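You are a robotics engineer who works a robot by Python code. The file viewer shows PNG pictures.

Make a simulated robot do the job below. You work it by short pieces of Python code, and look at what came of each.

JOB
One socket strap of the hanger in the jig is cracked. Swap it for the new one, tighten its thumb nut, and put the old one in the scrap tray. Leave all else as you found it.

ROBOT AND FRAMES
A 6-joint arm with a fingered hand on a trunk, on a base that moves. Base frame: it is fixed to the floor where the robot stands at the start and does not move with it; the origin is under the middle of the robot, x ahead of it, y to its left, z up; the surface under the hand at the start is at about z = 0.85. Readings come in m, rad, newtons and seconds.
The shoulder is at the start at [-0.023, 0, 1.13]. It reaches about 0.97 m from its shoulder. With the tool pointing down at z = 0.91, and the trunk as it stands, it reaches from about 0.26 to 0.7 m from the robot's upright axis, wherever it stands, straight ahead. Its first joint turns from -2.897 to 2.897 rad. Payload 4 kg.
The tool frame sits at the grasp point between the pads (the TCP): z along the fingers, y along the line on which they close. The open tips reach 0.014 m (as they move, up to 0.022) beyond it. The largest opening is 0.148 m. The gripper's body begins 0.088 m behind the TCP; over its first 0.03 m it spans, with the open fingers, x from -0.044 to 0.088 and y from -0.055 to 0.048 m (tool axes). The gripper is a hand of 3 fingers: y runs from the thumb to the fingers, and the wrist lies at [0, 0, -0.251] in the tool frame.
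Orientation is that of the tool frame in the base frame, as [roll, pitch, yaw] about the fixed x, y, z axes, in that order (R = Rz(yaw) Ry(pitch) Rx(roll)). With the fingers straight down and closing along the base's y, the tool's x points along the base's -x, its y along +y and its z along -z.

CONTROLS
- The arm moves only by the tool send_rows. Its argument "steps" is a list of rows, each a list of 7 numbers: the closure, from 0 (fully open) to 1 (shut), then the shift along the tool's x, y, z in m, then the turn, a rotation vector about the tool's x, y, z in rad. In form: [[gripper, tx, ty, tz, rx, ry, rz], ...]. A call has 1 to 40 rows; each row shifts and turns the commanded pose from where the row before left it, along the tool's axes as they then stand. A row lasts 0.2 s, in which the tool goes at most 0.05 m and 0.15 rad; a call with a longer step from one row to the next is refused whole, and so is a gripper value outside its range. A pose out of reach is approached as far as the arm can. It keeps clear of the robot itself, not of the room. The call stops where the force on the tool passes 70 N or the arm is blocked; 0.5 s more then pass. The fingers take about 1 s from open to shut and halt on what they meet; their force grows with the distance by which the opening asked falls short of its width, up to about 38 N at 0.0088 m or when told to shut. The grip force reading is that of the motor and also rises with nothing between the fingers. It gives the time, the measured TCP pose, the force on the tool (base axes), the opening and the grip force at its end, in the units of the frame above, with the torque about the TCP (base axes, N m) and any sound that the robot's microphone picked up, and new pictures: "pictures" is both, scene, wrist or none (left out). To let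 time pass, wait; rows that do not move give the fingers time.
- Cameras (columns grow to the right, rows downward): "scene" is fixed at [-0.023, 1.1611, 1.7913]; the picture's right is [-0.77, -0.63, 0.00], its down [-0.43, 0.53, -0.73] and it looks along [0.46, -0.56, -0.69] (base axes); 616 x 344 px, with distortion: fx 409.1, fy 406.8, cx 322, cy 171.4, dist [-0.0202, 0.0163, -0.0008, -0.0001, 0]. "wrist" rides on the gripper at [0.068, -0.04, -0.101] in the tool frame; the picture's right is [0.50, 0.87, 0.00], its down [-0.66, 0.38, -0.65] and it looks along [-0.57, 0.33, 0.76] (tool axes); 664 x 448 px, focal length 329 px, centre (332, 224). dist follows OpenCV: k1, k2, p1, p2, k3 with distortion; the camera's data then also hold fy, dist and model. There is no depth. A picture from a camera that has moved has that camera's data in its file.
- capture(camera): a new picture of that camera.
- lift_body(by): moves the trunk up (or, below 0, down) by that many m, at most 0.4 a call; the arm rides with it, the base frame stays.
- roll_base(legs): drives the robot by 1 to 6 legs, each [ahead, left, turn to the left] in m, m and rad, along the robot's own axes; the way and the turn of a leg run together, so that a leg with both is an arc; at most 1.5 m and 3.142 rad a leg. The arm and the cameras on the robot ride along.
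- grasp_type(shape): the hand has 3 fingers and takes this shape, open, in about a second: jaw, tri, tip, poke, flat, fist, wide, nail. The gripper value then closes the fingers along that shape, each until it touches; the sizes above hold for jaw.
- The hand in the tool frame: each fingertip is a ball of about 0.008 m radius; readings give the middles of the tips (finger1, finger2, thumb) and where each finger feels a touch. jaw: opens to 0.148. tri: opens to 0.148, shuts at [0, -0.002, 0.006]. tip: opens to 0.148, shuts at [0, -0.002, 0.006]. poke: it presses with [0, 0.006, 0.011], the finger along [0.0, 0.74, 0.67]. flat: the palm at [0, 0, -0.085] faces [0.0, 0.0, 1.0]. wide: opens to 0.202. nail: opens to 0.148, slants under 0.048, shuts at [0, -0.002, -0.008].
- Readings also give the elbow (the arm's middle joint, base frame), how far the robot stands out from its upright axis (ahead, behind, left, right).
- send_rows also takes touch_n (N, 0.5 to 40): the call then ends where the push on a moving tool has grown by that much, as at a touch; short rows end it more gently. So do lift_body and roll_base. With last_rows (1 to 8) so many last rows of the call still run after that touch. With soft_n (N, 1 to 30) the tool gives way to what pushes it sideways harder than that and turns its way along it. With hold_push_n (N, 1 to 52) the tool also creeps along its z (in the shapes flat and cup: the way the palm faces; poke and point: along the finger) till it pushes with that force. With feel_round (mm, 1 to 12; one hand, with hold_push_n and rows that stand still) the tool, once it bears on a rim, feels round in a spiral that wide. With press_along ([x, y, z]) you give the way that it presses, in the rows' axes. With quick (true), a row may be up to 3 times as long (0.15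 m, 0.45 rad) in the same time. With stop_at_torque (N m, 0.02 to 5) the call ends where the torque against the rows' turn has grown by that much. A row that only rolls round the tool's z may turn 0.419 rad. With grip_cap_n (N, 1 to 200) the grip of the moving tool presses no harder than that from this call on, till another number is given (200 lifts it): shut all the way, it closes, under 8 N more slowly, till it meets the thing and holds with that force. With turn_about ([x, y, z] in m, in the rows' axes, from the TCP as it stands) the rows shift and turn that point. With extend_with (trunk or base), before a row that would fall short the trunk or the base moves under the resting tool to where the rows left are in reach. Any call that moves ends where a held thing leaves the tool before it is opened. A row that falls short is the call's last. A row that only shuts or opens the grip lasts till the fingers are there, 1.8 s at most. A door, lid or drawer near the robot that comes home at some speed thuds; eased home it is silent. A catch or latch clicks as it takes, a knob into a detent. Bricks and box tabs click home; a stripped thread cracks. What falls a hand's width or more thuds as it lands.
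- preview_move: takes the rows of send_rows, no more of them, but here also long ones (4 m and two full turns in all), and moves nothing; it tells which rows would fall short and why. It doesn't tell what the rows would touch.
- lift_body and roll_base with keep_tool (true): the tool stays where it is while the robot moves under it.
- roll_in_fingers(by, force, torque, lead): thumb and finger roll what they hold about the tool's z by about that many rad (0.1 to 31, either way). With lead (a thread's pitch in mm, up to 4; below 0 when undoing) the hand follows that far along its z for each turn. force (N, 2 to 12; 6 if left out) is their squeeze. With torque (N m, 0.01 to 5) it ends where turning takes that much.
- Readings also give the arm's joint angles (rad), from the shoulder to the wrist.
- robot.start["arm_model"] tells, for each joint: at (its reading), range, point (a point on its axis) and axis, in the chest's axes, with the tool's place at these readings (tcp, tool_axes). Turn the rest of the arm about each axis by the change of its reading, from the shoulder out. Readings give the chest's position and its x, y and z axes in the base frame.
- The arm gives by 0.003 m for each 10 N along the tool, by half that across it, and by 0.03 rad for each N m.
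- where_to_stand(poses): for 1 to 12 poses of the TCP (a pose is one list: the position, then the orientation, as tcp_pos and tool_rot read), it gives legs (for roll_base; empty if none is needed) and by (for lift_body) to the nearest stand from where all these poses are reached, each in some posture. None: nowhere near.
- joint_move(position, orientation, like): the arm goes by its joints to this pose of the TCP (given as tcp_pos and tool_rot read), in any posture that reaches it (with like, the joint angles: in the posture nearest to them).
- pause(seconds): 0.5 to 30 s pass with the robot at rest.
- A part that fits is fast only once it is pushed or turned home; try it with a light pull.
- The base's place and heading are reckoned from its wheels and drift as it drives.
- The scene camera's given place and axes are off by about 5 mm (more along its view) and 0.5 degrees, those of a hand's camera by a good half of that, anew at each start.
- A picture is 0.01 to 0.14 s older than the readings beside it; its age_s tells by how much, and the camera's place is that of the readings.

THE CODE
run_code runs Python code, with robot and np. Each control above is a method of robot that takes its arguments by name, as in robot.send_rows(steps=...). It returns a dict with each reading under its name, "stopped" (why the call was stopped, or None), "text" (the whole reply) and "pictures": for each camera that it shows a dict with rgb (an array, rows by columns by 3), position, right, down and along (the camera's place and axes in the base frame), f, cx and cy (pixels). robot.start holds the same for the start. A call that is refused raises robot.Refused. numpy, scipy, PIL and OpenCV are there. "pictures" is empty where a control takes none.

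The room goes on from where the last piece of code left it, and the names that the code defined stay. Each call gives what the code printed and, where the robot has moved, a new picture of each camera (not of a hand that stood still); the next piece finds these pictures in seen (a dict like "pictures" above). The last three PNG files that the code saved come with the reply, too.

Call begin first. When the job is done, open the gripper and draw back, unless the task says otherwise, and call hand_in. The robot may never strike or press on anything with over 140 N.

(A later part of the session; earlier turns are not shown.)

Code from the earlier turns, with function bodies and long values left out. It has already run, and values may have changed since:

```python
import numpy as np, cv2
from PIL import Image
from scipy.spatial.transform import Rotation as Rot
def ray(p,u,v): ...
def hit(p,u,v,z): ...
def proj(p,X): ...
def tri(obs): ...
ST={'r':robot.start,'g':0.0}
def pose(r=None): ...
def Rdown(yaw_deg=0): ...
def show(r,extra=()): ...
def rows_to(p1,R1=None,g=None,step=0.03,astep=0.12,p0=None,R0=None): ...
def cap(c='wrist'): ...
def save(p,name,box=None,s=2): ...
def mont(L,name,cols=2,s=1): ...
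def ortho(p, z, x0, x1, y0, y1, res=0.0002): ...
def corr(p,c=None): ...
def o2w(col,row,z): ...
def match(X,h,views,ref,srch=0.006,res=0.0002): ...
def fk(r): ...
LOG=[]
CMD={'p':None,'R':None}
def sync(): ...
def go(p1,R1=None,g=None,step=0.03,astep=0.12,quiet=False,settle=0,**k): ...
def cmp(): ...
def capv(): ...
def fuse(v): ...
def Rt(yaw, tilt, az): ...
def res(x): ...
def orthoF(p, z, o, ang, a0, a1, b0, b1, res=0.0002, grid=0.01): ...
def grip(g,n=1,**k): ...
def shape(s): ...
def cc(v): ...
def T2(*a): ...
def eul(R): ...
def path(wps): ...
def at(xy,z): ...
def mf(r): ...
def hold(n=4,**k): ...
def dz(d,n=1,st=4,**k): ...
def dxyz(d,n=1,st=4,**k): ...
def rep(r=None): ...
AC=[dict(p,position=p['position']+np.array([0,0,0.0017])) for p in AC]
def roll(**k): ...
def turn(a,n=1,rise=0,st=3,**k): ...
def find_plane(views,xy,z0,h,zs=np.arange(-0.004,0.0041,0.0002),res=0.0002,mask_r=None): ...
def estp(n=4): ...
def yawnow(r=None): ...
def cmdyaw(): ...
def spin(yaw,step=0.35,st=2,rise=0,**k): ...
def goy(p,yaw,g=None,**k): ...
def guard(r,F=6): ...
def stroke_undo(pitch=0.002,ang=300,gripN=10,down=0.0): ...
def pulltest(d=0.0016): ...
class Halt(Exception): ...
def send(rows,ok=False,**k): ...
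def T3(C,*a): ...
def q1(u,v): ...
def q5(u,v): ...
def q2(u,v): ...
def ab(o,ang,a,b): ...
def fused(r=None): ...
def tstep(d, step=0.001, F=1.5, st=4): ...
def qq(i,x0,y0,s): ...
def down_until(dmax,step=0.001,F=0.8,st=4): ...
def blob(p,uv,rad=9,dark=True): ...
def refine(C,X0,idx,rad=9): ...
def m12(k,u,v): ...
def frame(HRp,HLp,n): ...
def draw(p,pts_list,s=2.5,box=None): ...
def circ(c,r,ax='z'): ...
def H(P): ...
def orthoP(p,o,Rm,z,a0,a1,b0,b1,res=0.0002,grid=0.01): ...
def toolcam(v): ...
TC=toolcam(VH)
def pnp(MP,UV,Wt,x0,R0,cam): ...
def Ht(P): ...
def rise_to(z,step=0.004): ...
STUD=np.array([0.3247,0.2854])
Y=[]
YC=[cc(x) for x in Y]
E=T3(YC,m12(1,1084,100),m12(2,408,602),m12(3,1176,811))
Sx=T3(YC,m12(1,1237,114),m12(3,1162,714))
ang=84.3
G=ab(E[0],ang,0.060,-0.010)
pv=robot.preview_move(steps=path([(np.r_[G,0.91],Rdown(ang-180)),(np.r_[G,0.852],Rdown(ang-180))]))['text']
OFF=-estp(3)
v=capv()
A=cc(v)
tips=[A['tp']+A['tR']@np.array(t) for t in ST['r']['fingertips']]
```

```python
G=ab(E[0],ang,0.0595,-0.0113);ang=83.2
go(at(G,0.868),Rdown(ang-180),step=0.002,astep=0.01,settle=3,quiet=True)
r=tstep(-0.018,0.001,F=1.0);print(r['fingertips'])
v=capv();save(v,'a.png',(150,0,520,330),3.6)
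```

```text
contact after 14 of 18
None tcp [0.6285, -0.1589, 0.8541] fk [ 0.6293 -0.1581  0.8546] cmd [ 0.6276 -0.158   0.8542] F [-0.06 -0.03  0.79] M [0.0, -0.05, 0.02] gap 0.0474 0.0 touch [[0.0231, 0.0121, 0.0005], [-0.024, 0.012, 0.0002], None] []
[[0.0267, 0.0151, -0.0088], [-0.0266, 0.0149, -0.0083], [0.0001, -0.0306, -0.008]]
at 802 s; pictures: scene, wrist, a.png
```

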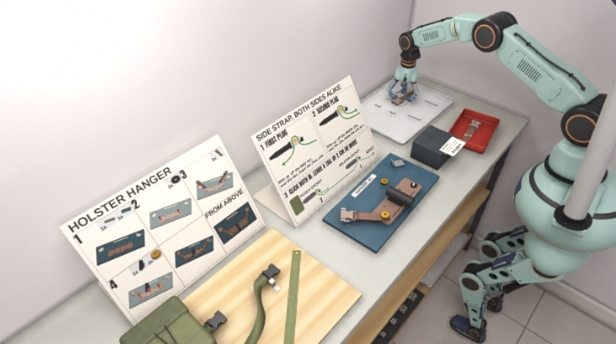

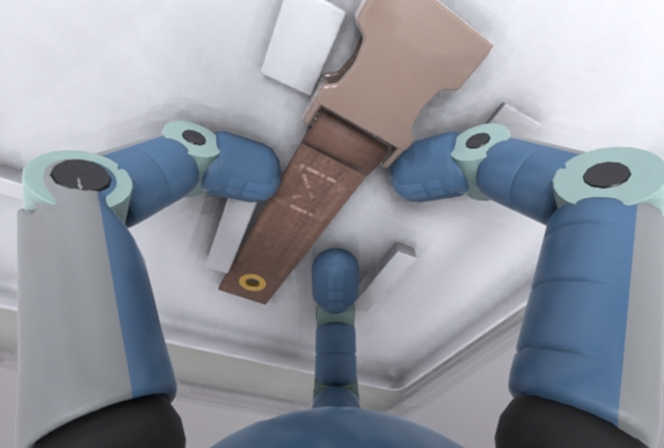

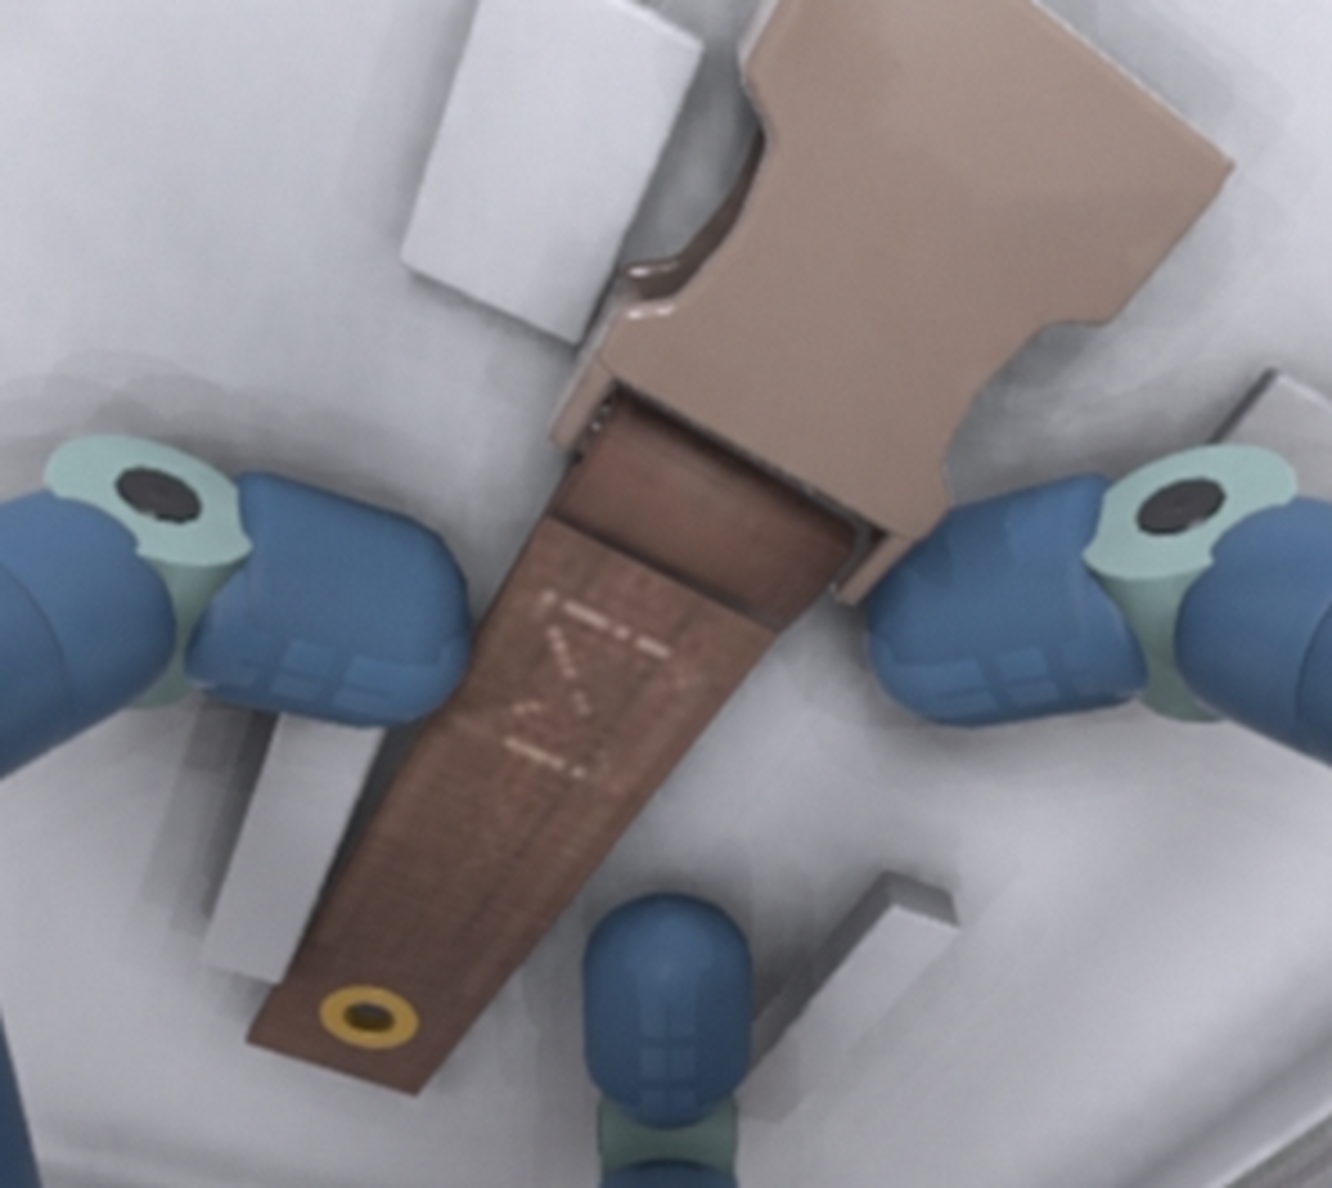

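```python
r=dxyz(CMD['R']@np.array([0,0.003,0]),3,st=2);rep()
r=hold(4,hold_push_n=3,ok=True);rep()
r=grip(1.0,1,grip_cap_n=5,hold_push_n=3,ok=True);rep();print(r['fingertips']);vs=[capv()]
sync()
for i in range(2):
    r=hold(5,ok=True);rep();print(r['fingertips'])
vs.append(capv())
if not r['stopped'] and 0.02<r['finger_gap']<0.033:
    for d in (0.002,0.003,0.004):
        r=dz(d,2,st=4,ok=True);rep();print(r['fingertips'])
        if r['stopped']:break
    vs.append(capv())
    r=hold(10,ok=True);rep();vs.append(capv())
mont([x['rgb'][0:340,150:520] for x in vs],'a.png',2,2)
```

```text
None tcp [0.6318, -0.1593, 0.854] fk [ 0.6313 -0.1586  0.8538] cmd [ 0.6306 -0.1583  0.8542] F [-0.15  0.1   0.01] M [-0.03, -0.01, -0.04] gap 0.0473 0.1 touch None []
None tcp [0.632, -0.1595, 0.8536] fk [ 0.6315 -0.1586  0.8541] cmd [ 0.6306 -0.1583  0.8542] F [-0.18  0.31  2.57] M [0.01, 0.0, -0.04] gap 0.0476 0.0 touch [[0.023, 0.0112, 0.0003], [-0.0233, 0.012, 0.0005], [-0.0007, -0.0304, -0.0007]] []
None tcp [0.6318, -0.1595, 0.8537] fk [ 0.6312 -0.1586  0.8532] cmd [ 0.6306 -0.1583  0.8542] F [0.1 0.1 1.7] M [-0.02, 0.03, 0.05] gap 0.0361 0.0 touch [None, [-0.0211, 0.0067, -0.0041], [0.0004, -0.0217, -0.004]] []
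[[0.0204, 0.0123, -0.0079], [-0.0208, 0.0128, -0.0081], [-0.0003, -0.0262, -0.0082]]
None tcp [0.6322, -0.1597, 0.8544] fk [ 0.6314 -0.1591  0.8538] cmd [ 0.6318 -0.1595  0.8537] F [ 0.73 -0.58  2.78] M [-0.01, 0.06, -0.01] gap 0.0302 5.5 touch [None, [-0.0055, 0.0003, -0.0036], [0.0005, -0.0272, -0.0016]] []
[[0.0161, 0.0093, -0.0091], [-0.0065, 0.0053, -0.007], [0.0005, -0.0321, -0.0076]]
None tcp [0.6316, -0.1596, 0.8539] fk [ 0.6314 -0.1587  0.8538] cmd [ 0.6318 -0.1595  0.8537] F [-0.34 -0.71  3.11] M [-0.01, 0.05, 0.0] gap 0.0302 5.1 touch [None, [-0.0042, 0.0, -0.0054], [0.0001, -0.0261, -0.0052]] []
[[0.0118, 0.0064, -0.011], [-0.0052, 0.0046, -0.0105], [0.0004, -0.0308, -0.0077]]
None tcp [0.6306, -0.1592, 0.8564] fk [ 0.6317 -0.1572  0.8558] cmd [ 0.6318 -0.1595  0.8557] F [-0.07 -0.19  0.31] M [0.05, 0.03, 0.0] gap 0.0302 5.1 touch [None, [-0.0042, -0.0014, -0.0046], [-0.0002, -0.0262, -0.0046]] []
[[0.0108, 0.0076, -0.0111], [-0.0052, 0.0046, -0.0105], [0.0004, -0.0308, -0.0077]]
None tcp [0.6316, -0.1595, 0.8579] fk [ 0.6323 -0.1572  0.8578] cmd [ 0.6318 -0.1595  0.8587] F [ 0.08 -0.15 -0.05] M [-0.02, -0.01, 0.0] gap 0.0302 4.8 touch [None, [-0.0028, -0.0023, -0.0044], [0.0012, -0.0265, -0.0012]] []
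[[0.0108, 0.0076, -0.0111], [-0.0039, 0.0044, -0.0103], [0.0006, -0.0299, -0.0079]]
None tcp [0.6308, -0.1593, 0.8623] fk [ 0.6318 -0.1584  0.8629] cmd [ 0.6318 -0.1595  0.8627] F [0.27 0.28 0.1 ] M [-0.03, -0.02, -0.02] gap 0.0299 5.4 touch [None, [-0.0023, -0.0024, -0.0069], [0.0008, -0.0268, 0.0003]] []
[[0.0108, 0.0076, -0.0111], [-0.0039, 0.0044, -0.0103], [0.0006, -0.0299, -0.0079]]
None tcp [0.6308, -0.1593, 0.8623] fk [ 0.6318 -0.1584  0.8629] cmd [ 0.6318 -0.1595  0.8627] F [-0.04 -0.19  0.15] M [-0.01, -0.01, 0.01] gap 0.0299 4.9 touch [None, [-0.0031, -0.0019, -0.006], [0.001, -0.0258, 0.0006]] []
at 814 s; pictures: scene, wrist, a.png
```

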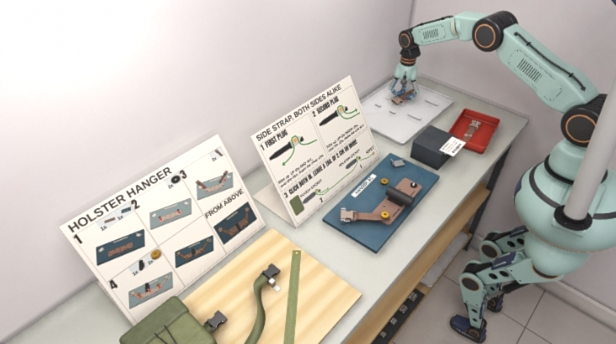

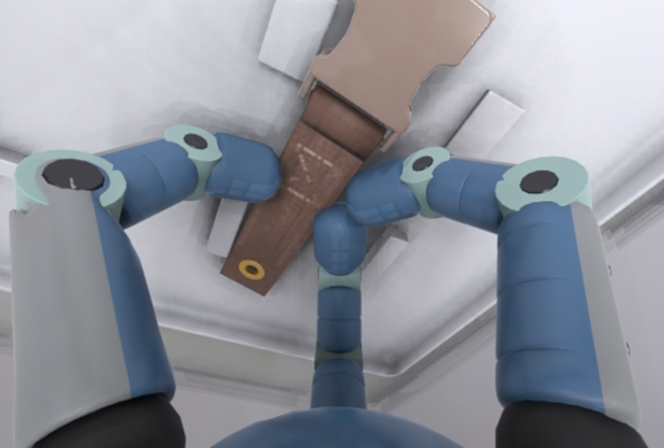

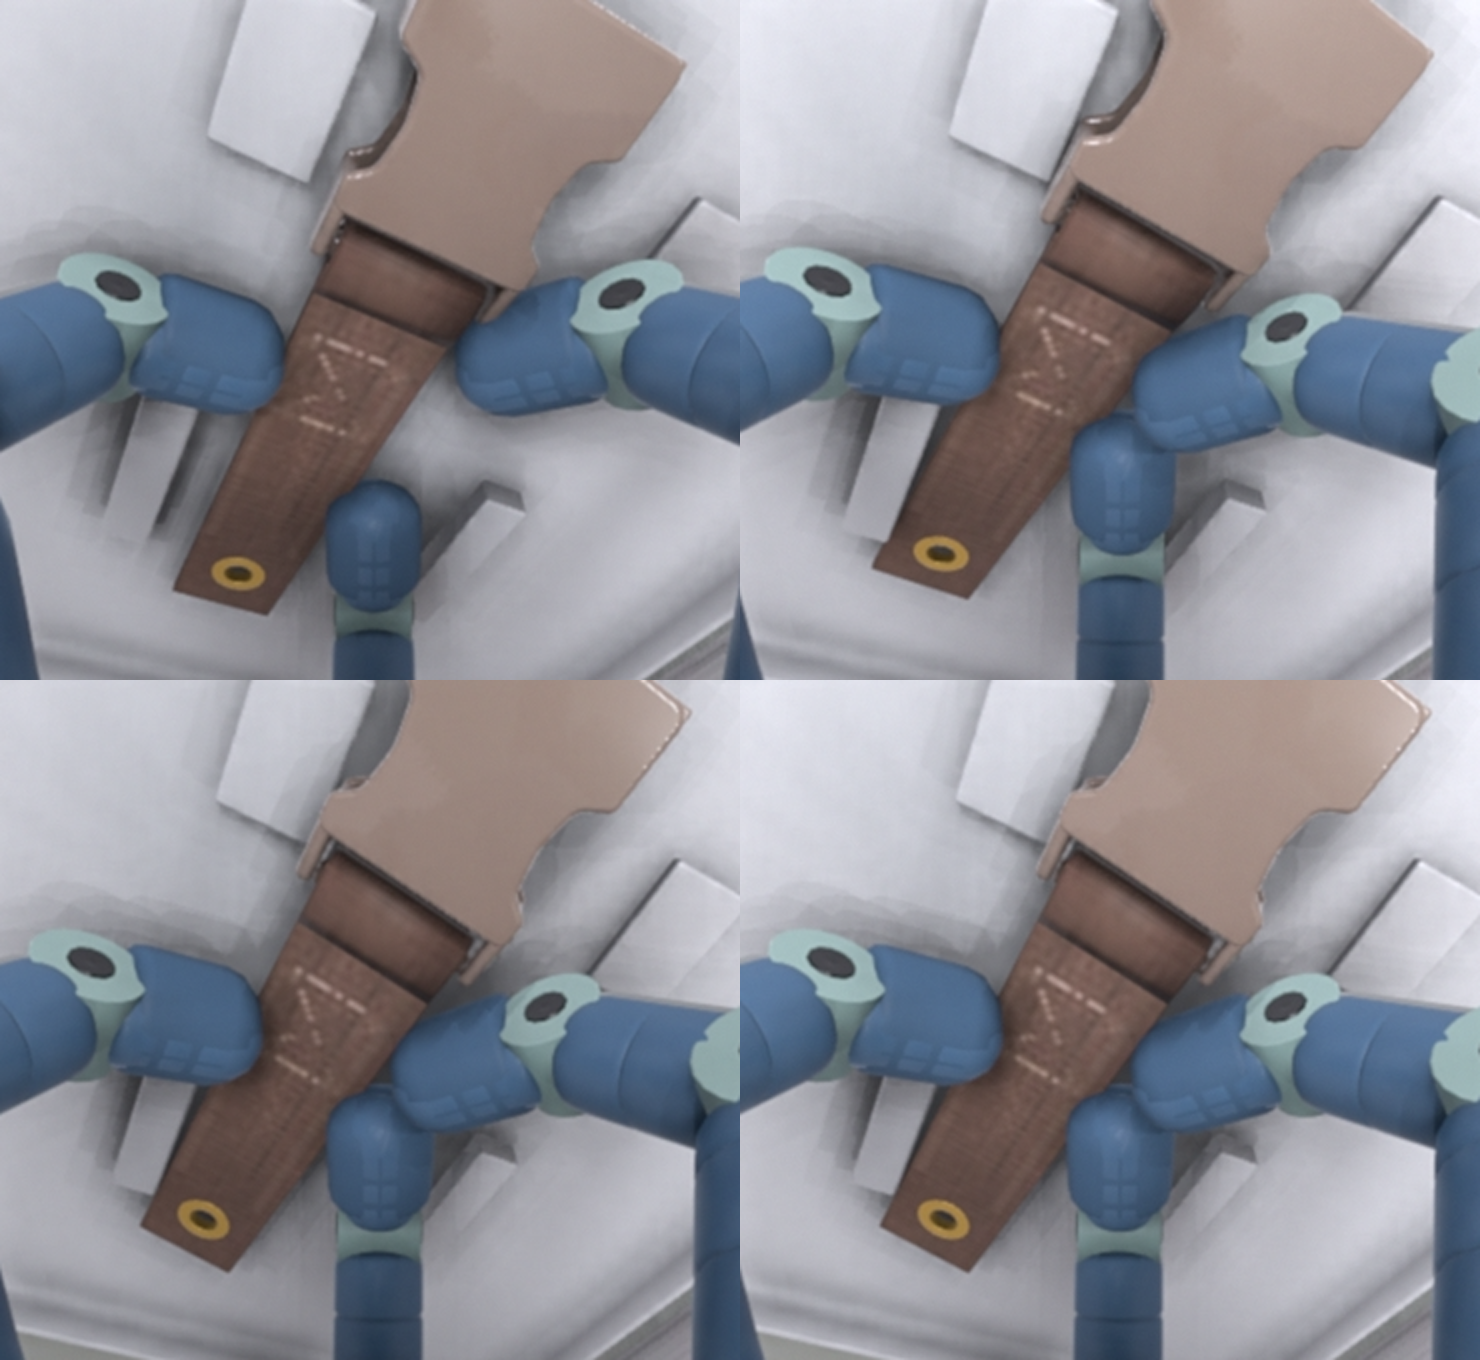

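```python
vs=[]
for d in (0.004,0.004):
    r=dz(d,2,st=4,ok=True);rep();vs.append(capv())
    if r['stopped']:break
for i in range(2):
    r=hold(20,ok=True);rep();vs.append(capv())
mont([x['rgb'][0:340,150:520] for x in vs],'a.png',2,2)
```

```text
None tcp [0.6308, -0.1599, 0.8656] fk [ 0.6319 -0.1583  0.8663] cmd [ 0.6318 -0.1595  0.8667] F [-0.05  0.36 -0.11] M [-0.03, 0.02, 0.0] gap 0.0299 5.1 touch [None, [-0.0028, -0.0024, -0.0059], [0.0001, -0.0256, 0.0001]] []
None tcp [0.6316, -0.1601, 0.869] fk [ 0.6319 -0.1581  0.8699] cmd [ 0.6317 -0.1595  0.8707] F [-0.08  0.09 -0.12] M [0.01, 0.0, -0.01] gap 0.0299 4.7 touch [None, [-0.0029, -0.0018, -0.0061], [0.0003, -0.0261, -0.0006]] []
None tcp [0.6317, -0.1602, 0.8691] fk [ 0.6319 -0.1581  0.8699] cmd [ 0.6317 -0.1595  0.8707] F [ 0.    0.12 -0.08] M [-0.01, 0.01, 0.0] gap 0.0299 4.9 touch [None, [-0.003, -0.0018, -0.0067], [0.0001, -0.026, 0.0]] []
None tcp [0.6317, -0.1601, 0.869] fk [ 0.6319 -0.1581  0.8699] cmd [ 0.6317 -0.1595  0.8707] F [ 0.06  0.09 -0.11] M [0.03, 0.01, 0.02] gap 0.0299 5.2 touch [None, [-0.003, -0.0019, -0.0057], [0.0002, -0.026, 0.0]] []
at 825 s; pictures: scene, wrist, a.png
```

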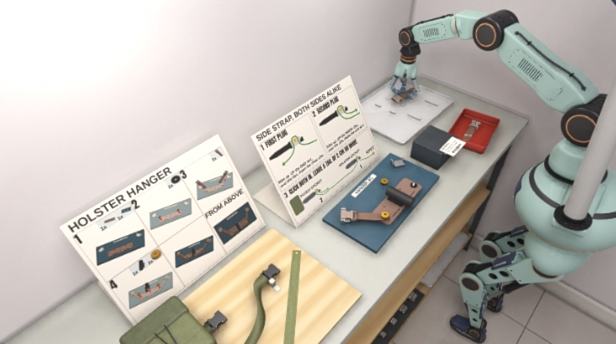

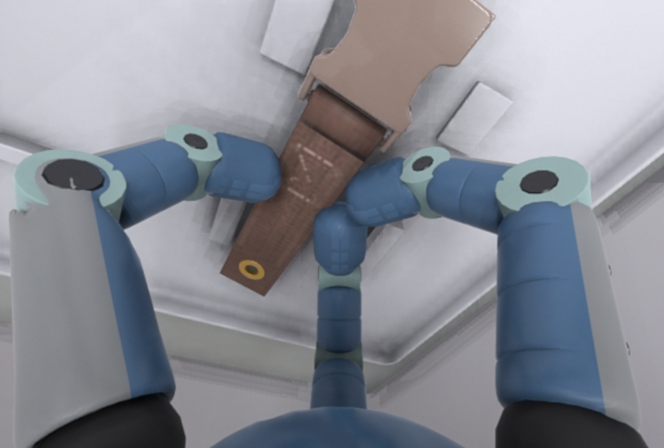

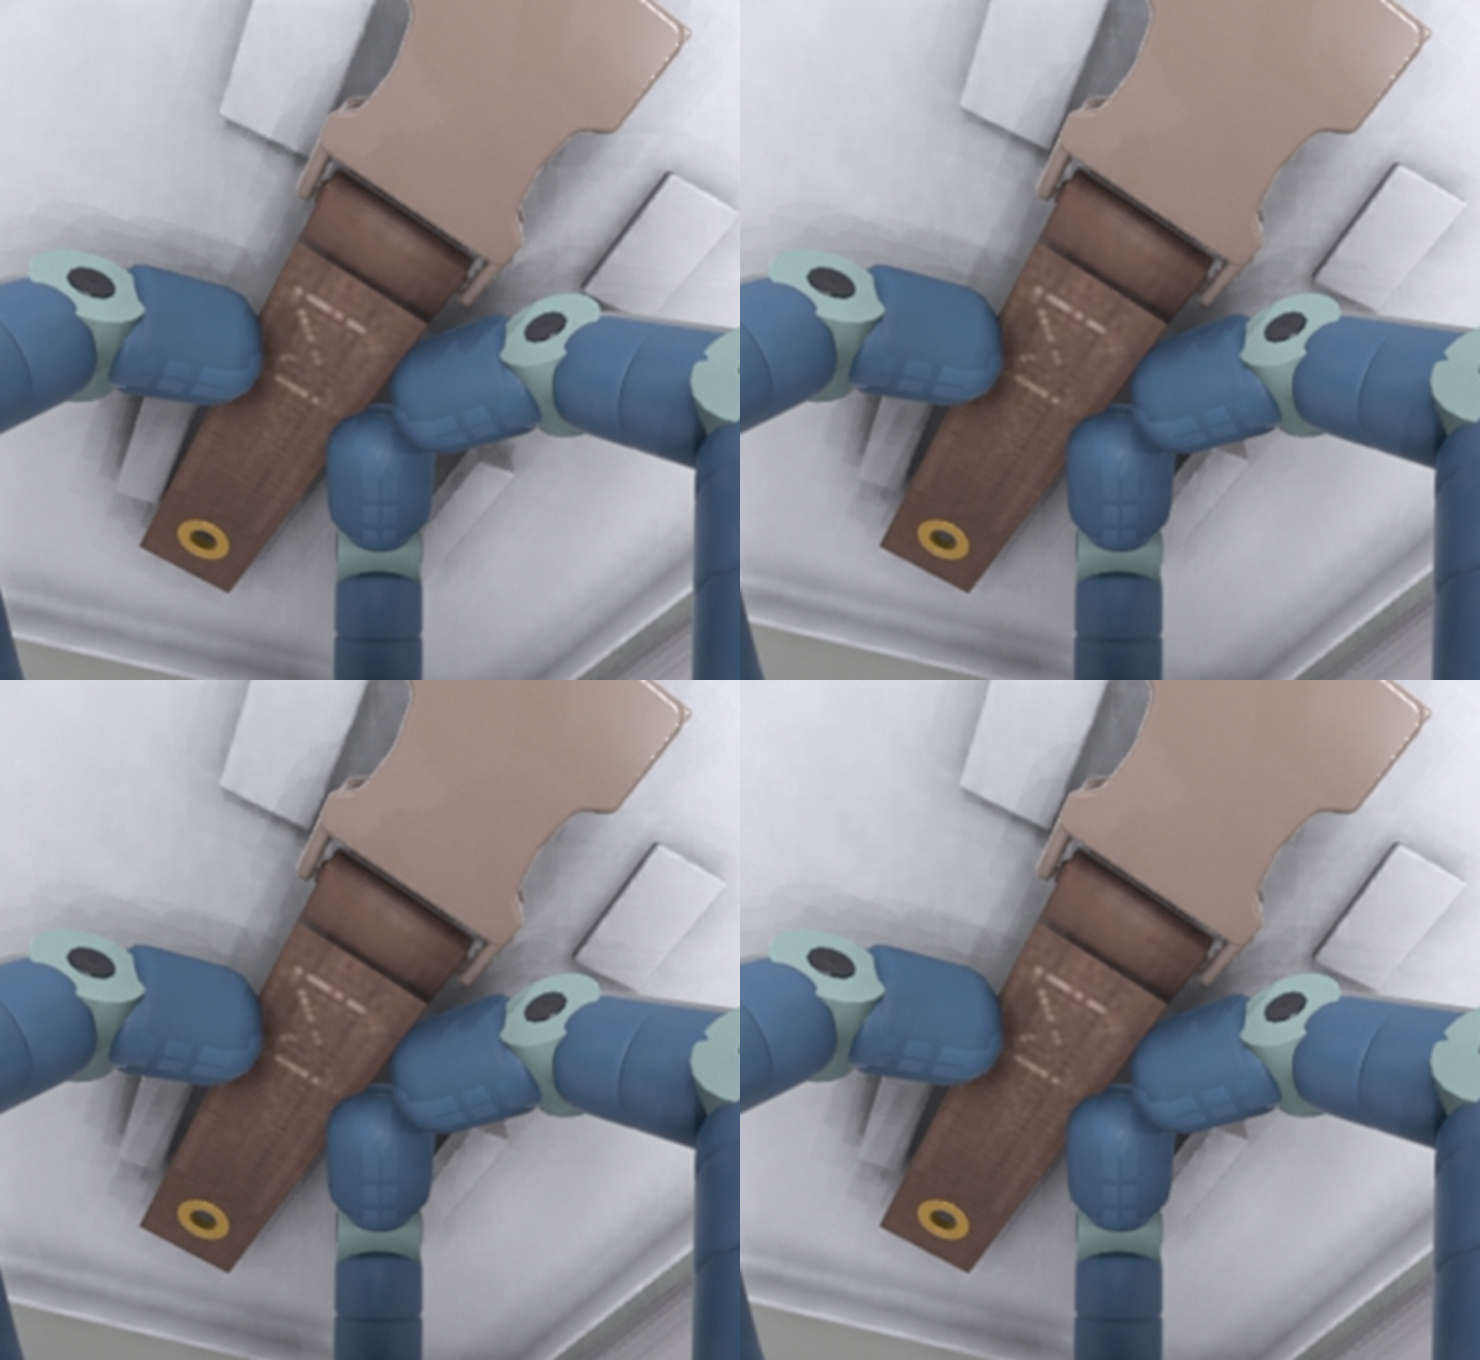

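```python
dz(0.02,5,st=0);dz(0.03,5,st=3);rep()
VS=capv();save(VS,'c.png',(190,0,510,320),4.5)
o0=np.array([0.3149,0.2982])
mont([orthoF(AC[i],0.8835,o0,-36.7,-0.02,0.135,-0.022,0.022,0.0001,0.005) for i in (4,18)]+[orthoF(AC[i],0.8881,o0,-36.7,-0.02,0.135,-0.022,0.022,0.0001,0.005) for i in (1,5)],'a.png',1)
```

```text
None tcp [0.6306, -0.1586, 0.9184] fk [ 0.631  -0.1579  0.9194] cmd [ 0.6316 -0.1595  0.9207] F [ 0.28  0.05 -0.12] M [0.01, 0.0, 0.0] gap 0.0299 4.6 touch [None, [-0.0033, -0.0021, -0.0061], [-0.0001, -0.0259, 0.0008]] []
at 828 s; pictures: scene, wrist, c.png, a.png
```

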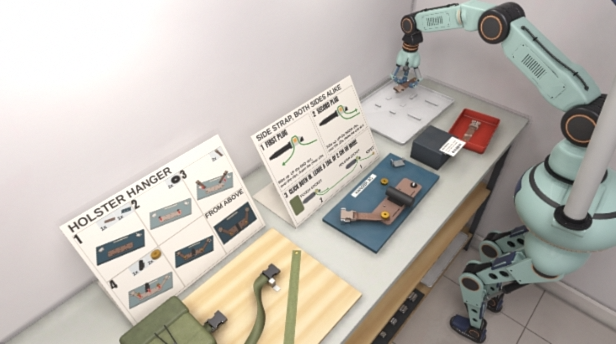

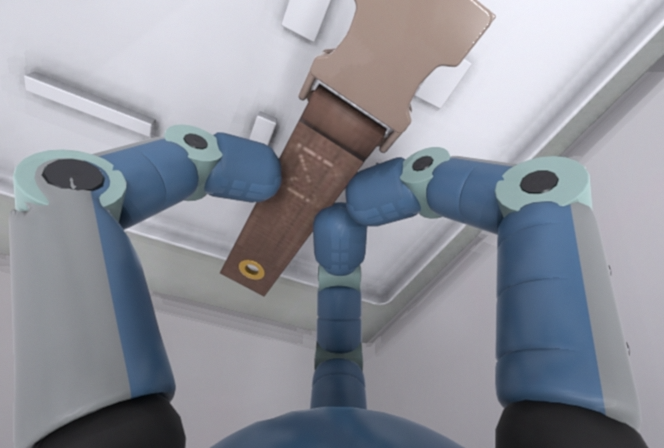

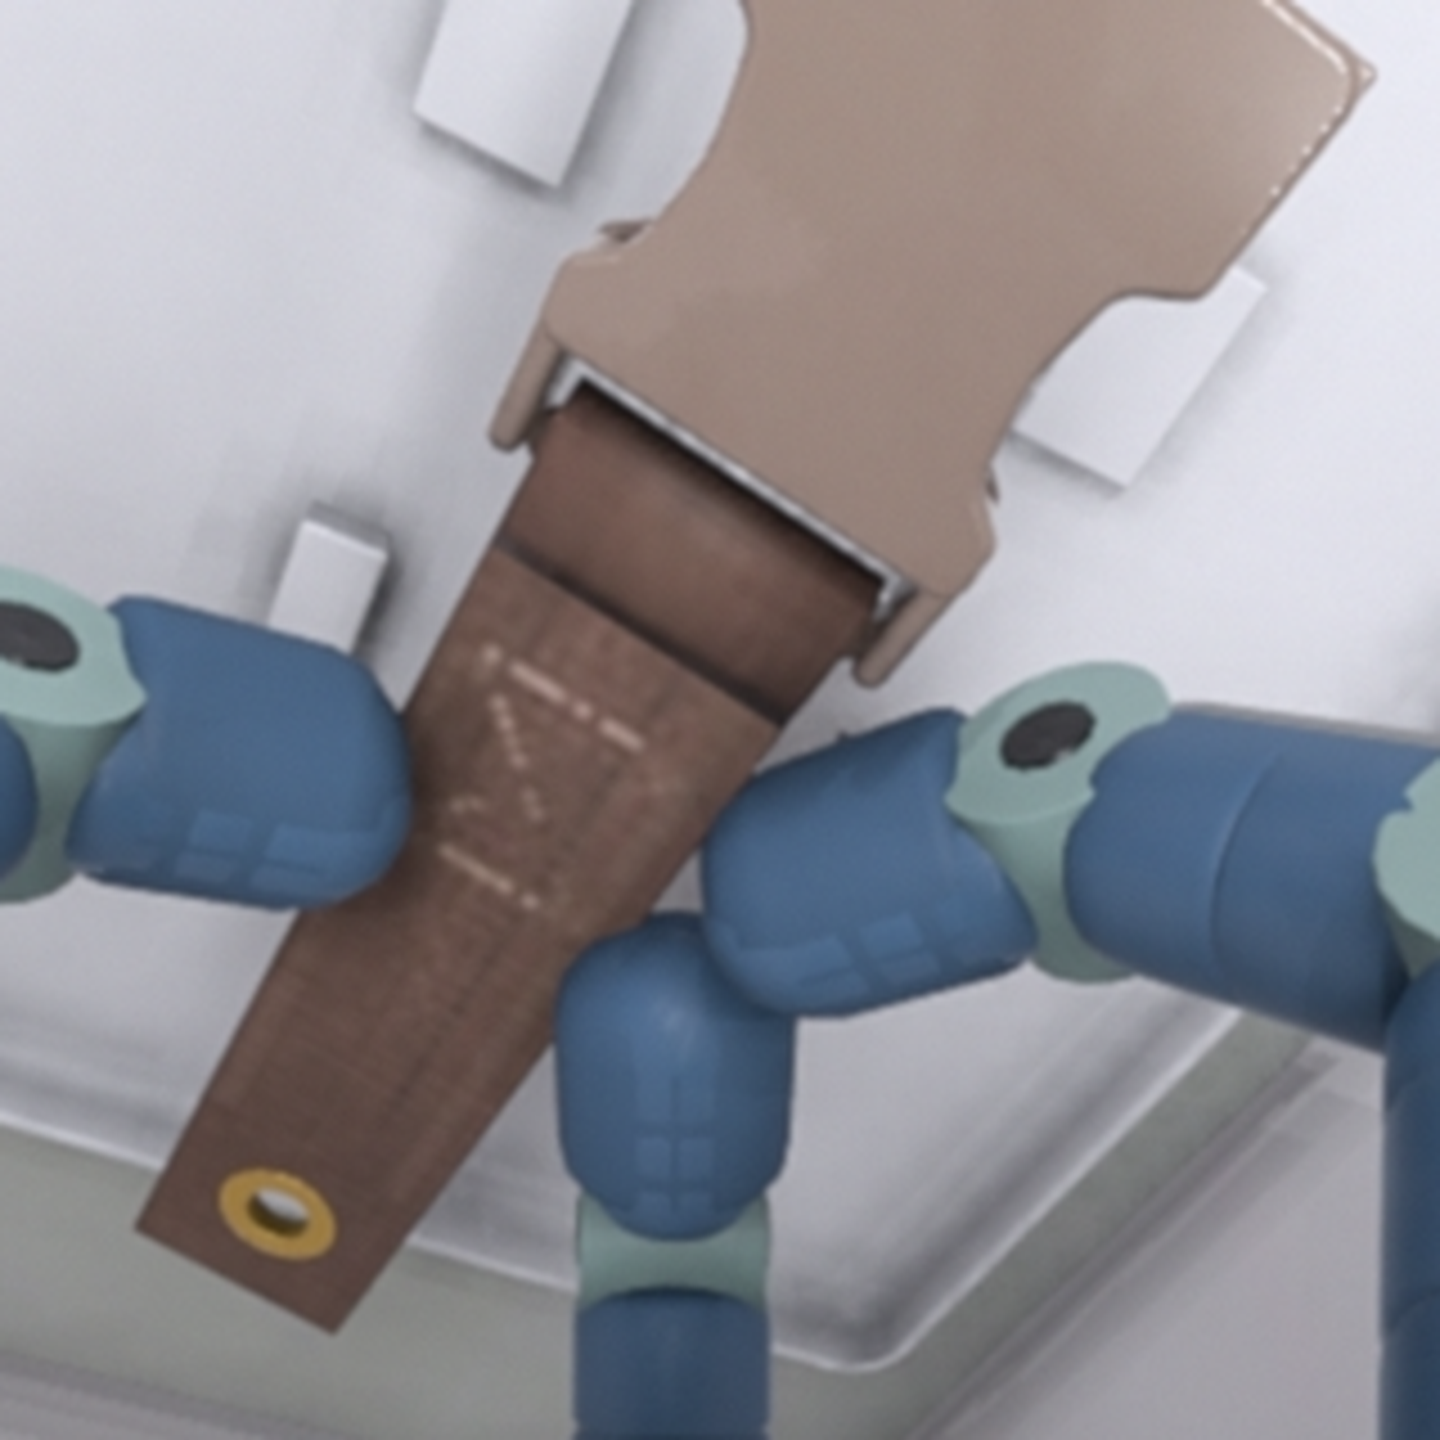

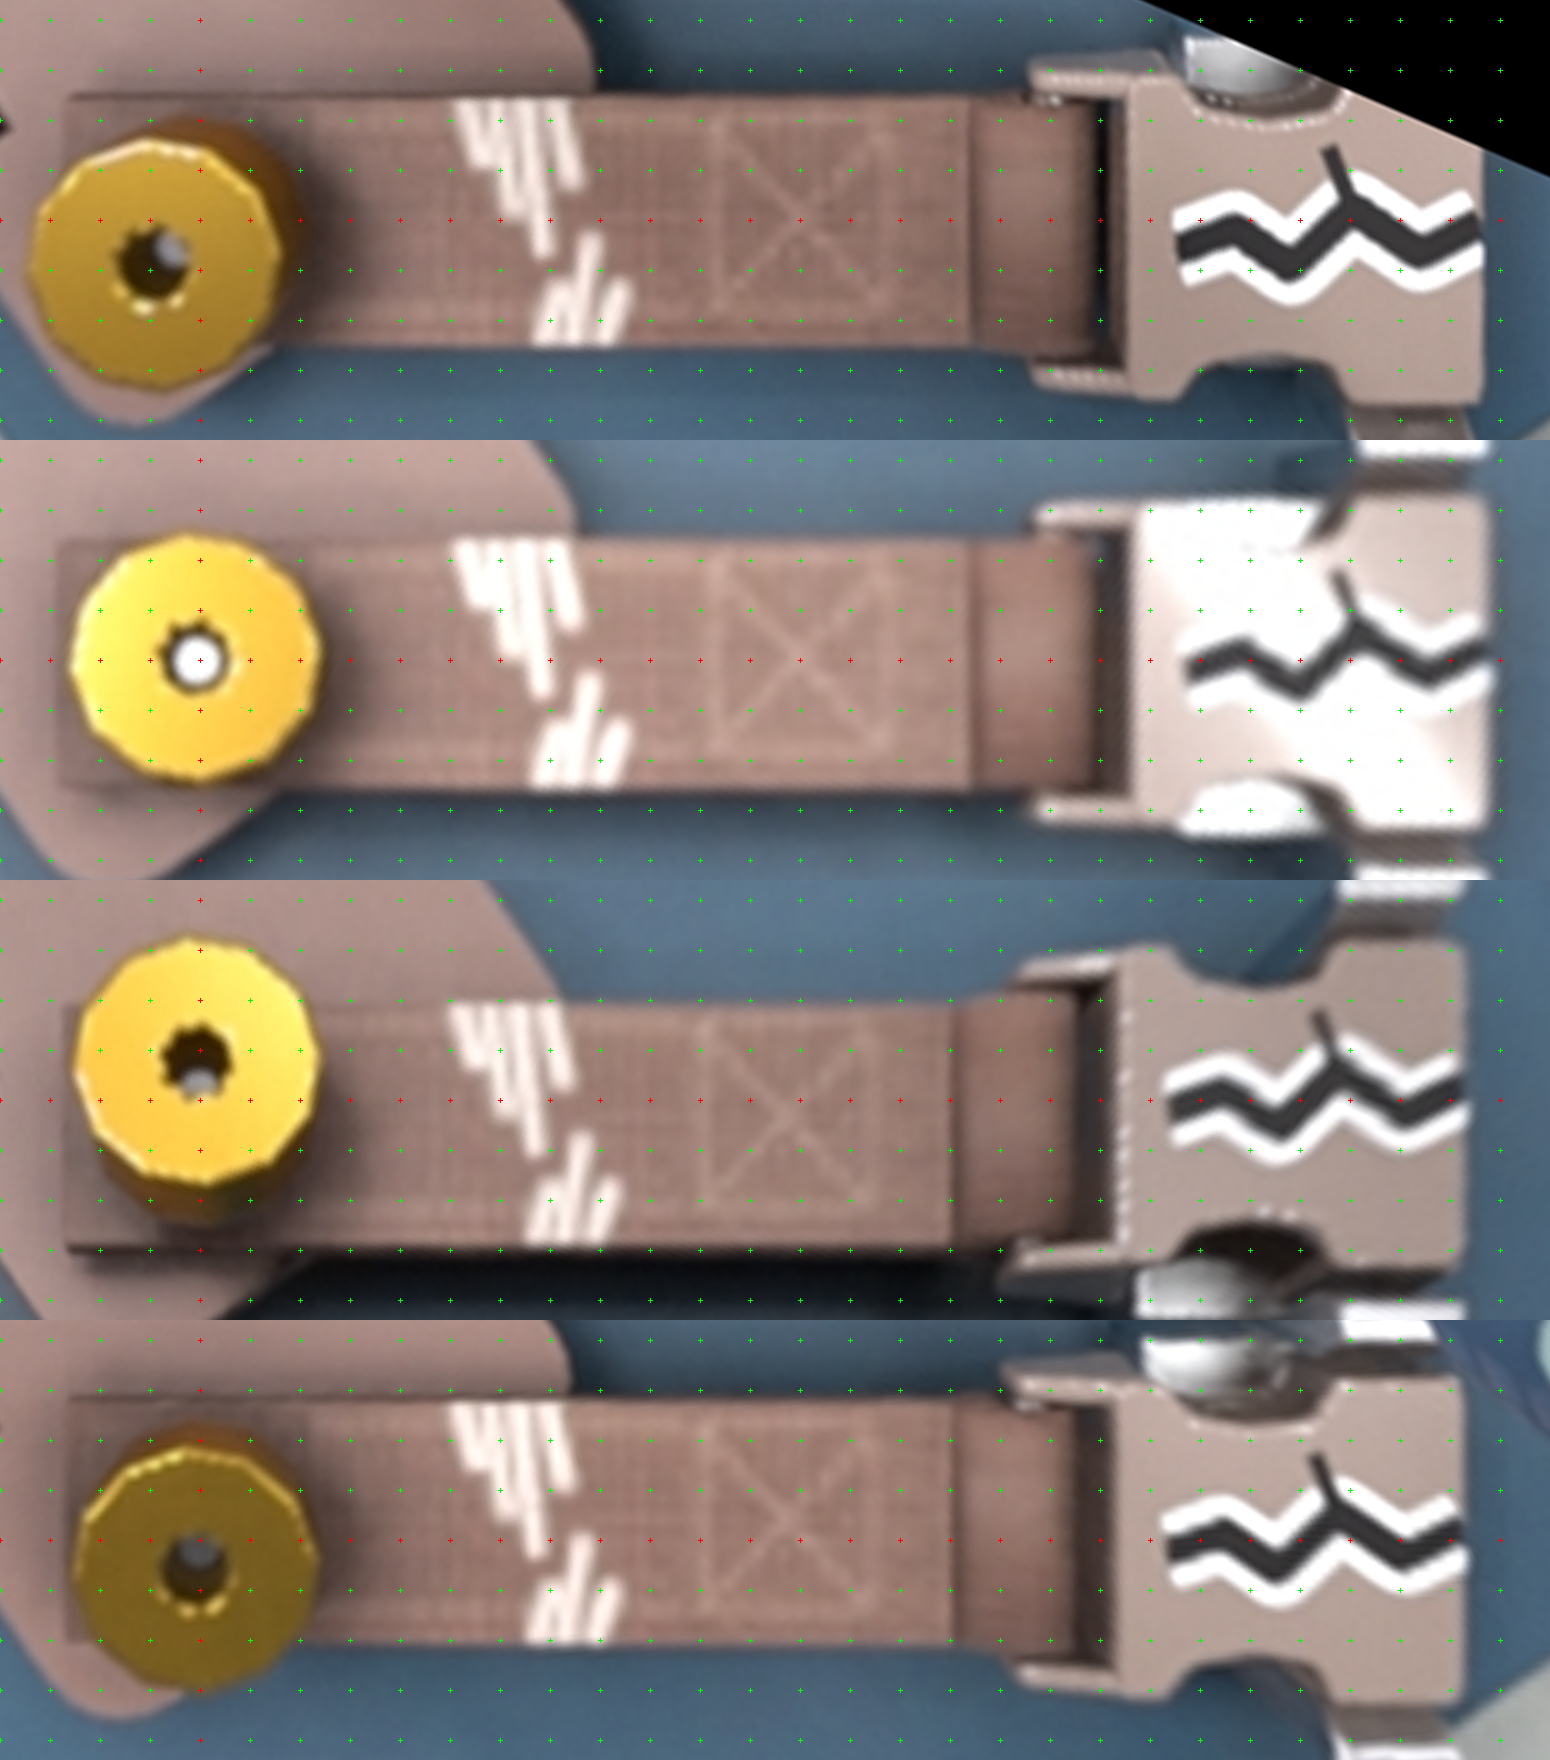

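```python
SP=np.array([[-13.7,12.4,0],[-13.7,-12.4,0],[0,0,0.3],[77.1,12.4,0],[77.1,-12.4,0],[126.5,-16.1,4.6],[113.5,-16.1,4.6],[97.3,-15.6,4.6],[97.3,15.6,4.6],[91.7,15.3,4.6],[91.7,-15.3,4.6]])/1000
SUV=(np.array([[136,1227],[334,1335],[278,1214],[495,545],[782,724],[1362,72],[1205,297],[997,548],[562,262],[540,333],[950,600]])+.5)/4.5-.5+[190,0]
SW=np.array([1.5,1.5,2,1,1,.6,.4,.4,.4,.4,.4])
RS0=np.diag([1.,-1,-1])
tS,RS,sS,sd=pnp(SP,SUV,SW,np.array([-0.06,-0.014,-0.004,0,0,0]),RS0,TC)
print(tS,np.degrees(sS.x[3:]),(sS.fun.reshape(-1,2)/SW[:,None]).round(1).tolist(),sd[:3]*1000,np.degrees(sd[3:]))
for t in ([0,-0.026,0.0003],[-0.003,-0.002,-0.006]): print(RS.T@(np.array(t)-tS)*1000)
def St(P): return tS+np.array(P)@RS.T
sol=[St(circ([0,0,0.0003],0.0032)),St(circ([0,0,0.0003],0.0061)),St(np.array([[77.1,12.4,0],[-13.7,12.4,0],[-13.7,-12.4,0],[77.1,-12.4,0],[77.1,12.4,0]])/1000),St(np.array([[91.7,15.3,4.6],[91.7,-15.3,4.6],[126.5,-16.1,4.6],[126.5,16.1,4.6],[91.7,15.3,4.6]])/1000)]
Image.fromarray(draw(TC,sol,4,(190,0,510,320))).save('a.png')
Rs=Rot.from_euler('z',-34,degrees=True).as_matrix();RT=Rs@RS.T;PT=np.r_[STUD,0.8835]-RT@tS;print(PT,RT,np.degrees(np.arccos(-RT[2,2])))
for t in ST['r']['fingertips']:print(Rs.T@(PT+RT@np.array(t)-np.r_[STUD,0.8835])*1000)
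```

```text
[-0.0547 -0.0137 -0.0013] [-11.9707   3.0332  -0.3493] [[-0.4, 0.0], [0.7, -0.1], [0.0, 0.3], [-0.6, -2.2], [0.9, -0.2], [1.2, 1.5], [-4.4, 3.5], [-0.4, -0.9], [1.5, -2.1], [-1.9, 1.7], [-2.9, 2.6]] [0.1375 0.0955 0.165 ] [0.6299 0.2087 0.0868]
[54.6901 12.3477 -1.9261]
[ 51.7438 -12.4355  -0.5841]
[0.3625 0.2441 0.8765] [[ 0.8276 -0.5566  0.073 ]
 [-0.5589 -0.8045  0.201 ]
 [-0.0532 -0.2072 -0.9769]] 12.349008909321917
[ 65.678  -22.8922   1.6756]
[ 50.9943 -19.5879   2.3385]
[55.7598 14.4612  6.8601]
at 828 s; pictures: a.png
```

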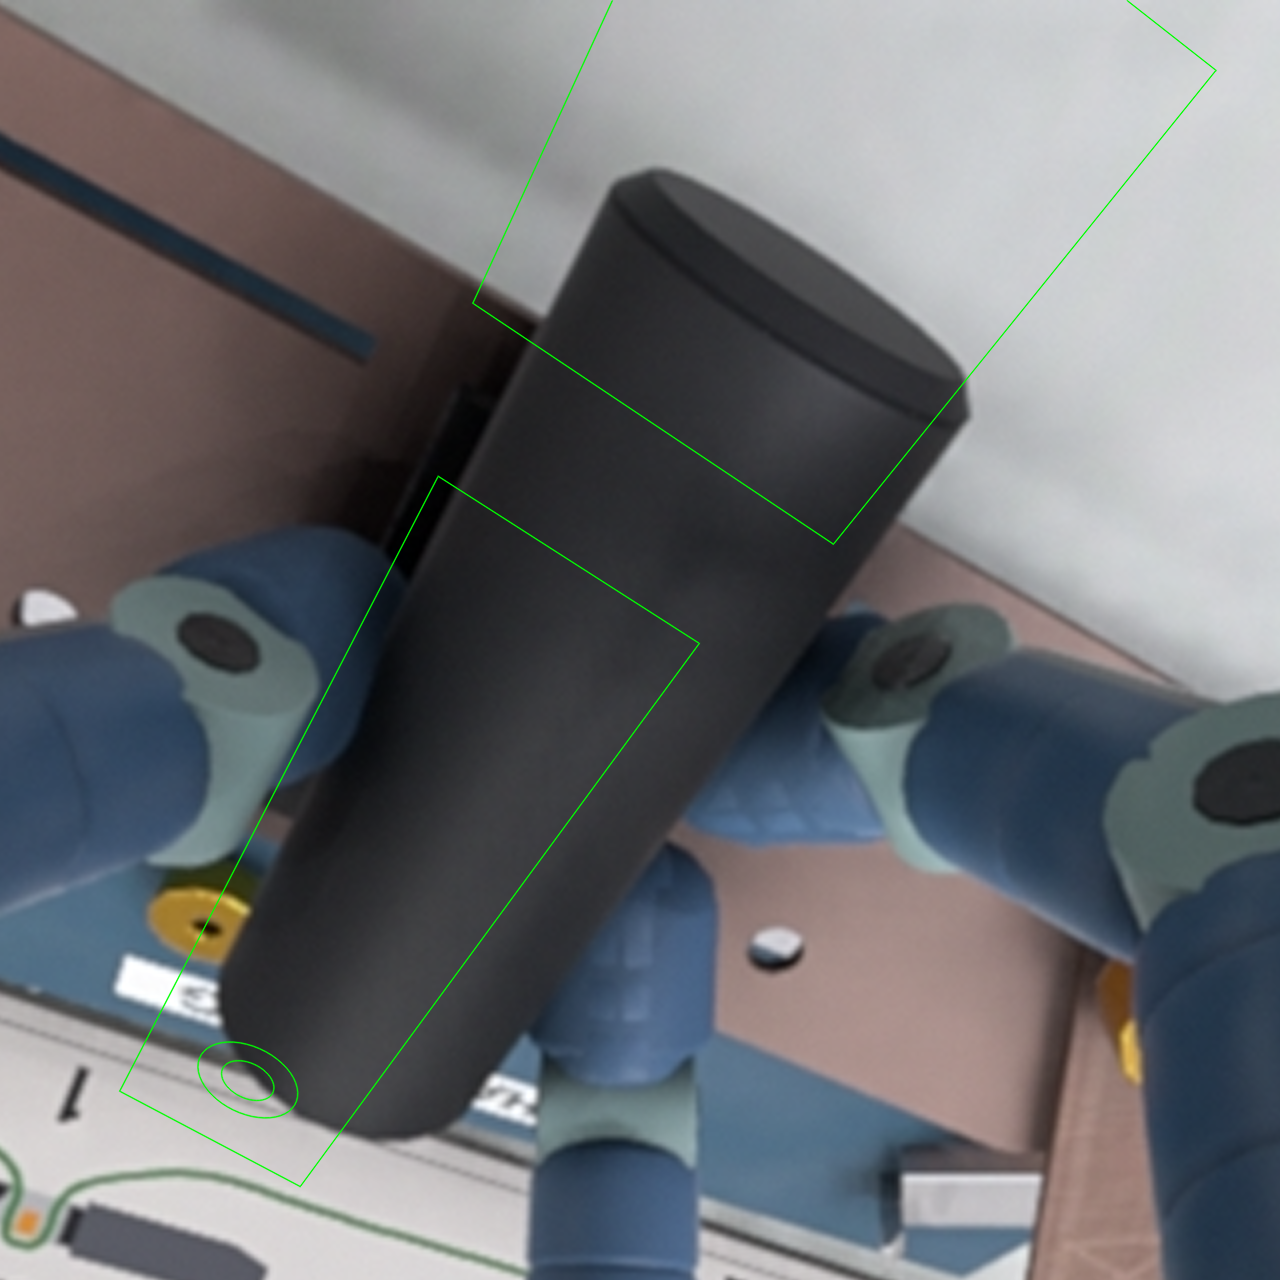

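```python
OFF=np.zeros(3)
wps=[([0.60,-0.15,1.0],Rdown(-96.8)),([0.40,-0.02,1.0],Rdown(-130)),([0.36,0.2,1.0],Rdown(-190)),(PT+[0,0,0.07],RT),(PT,RT)]
pv=robot.preview_move(steps=path(wps))['text'];print(pv);assert 'every row is in reach' in pv
for p_,R_ in wps[:4]: go(p_,R_,step=0.02,astep=0.08,quiet=True)
hold(3);rep();print(ST['r']['joint angles'])
dR=[]
for h in (0.05,0.04,0.032,0.026):
    go(PT+[0,0,h],RT,step=0.004,settle=3,quiet=True);cmp()
    dR.append((Rot.from_matrix(pose()[1]@RT.T).as_rotvec()+Rot.from_matrix(fk(ST['r'])[1]@RT.T).as_rotvec())/2)
OFF=-estp(4);dR=np.mean(dR,0);print(OFF,dR)
RTc=Rot.from_rotvec(-dR).as_matrix()@RT
go(PT+OFF+[0,0,0.022],RTc,step=0.002,settle=6,quiet=True);rep()
v=capv();A=cc(v);T_=toolcam(v)
ov=[circ(np.r_[STUD,0.8897],0.0022),circ(np.r_[STUD,0.880],0.011)]+[A['tp']+o@A['tR'].T for o in sol]
Image.fromarray(draw(A,ov,4,(170,0,510,330))).save('a.png')
print(A['tp']+A['tR']@tS,STUD)
```

```text
every row is in reach
fingertips at the last pose, as now bent (base frame): [[0.368, 0.231, 0.885], [0.357, 0.242, 0.885], [0.38, 0.268, 0.89]]
None tcp [0.3626, 0.2485, 0.9471] fk [0.3639 0.2486 0.9472] cmd [0.3625 0.2441 0.9465] F [-0.15 -0.02 -0.02] M [-0.01, -0.01, -0.02] gap 0.0299 4.3 touch [None, [-0.0017, -0.0015, -0.0065], [-0.0018, -0.0262, 0.0001]] []
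[-0.504, 0.316, 0.0, 2.112, 0.19, 0.445, 2.503]
meas-cmd [ 0.4488  1.1238 -0.5809] [ 1.8011 -0.2429 -4.1337]  fk-cmd [ 0.8488  2.5395 -0.4606] [ 0.817   1.0429 -3.7176]
meas-cmd [ 1.0488  1.3238 -0.2809] [ 1.8011 -0.2429 -4.1337]  fk-cmd [2.2903 2.5917 0.4116] [ 1.9985 -0.5428 -4.5468]
meas-cmd [ 1.4488  0.1238 -0.3809] [ 1.8011 -0.2429 -4.1337]  fk-cmd [ 2.1878  1.246  -0.9499] [ 0.4788  2.0202 -4.9791]
meas-cmd [1.7488 1.9238 0.6191] [ 1.8011 -0.2429 -4.1337]  fk-cmd [2.551  1.7709 0.5332] [ 1.1199  0.5104 -3.6138]
[-0.0013 -0.0016  0.0004] [ 0.0015  0.0003 -0.0042]
None tcp [0.3632, 0.2436, 0.8992] fk [0.3637 0.2449 0.8996] cmd [0.3611 0.2425 0.8989] F [-0.06 -0.09 -0.21] M [0.0, 0.02, -0.02] gap 0.0299 5.2 touch [None, [-0.0017, -0.0023, -0.0065], [-0.0021, -0.0259, -0.0004]] []
[0.3256 0.285  0.9059] [0.3247 0.2854]
at 844 s; pictures: scene, wrist, a.png
```

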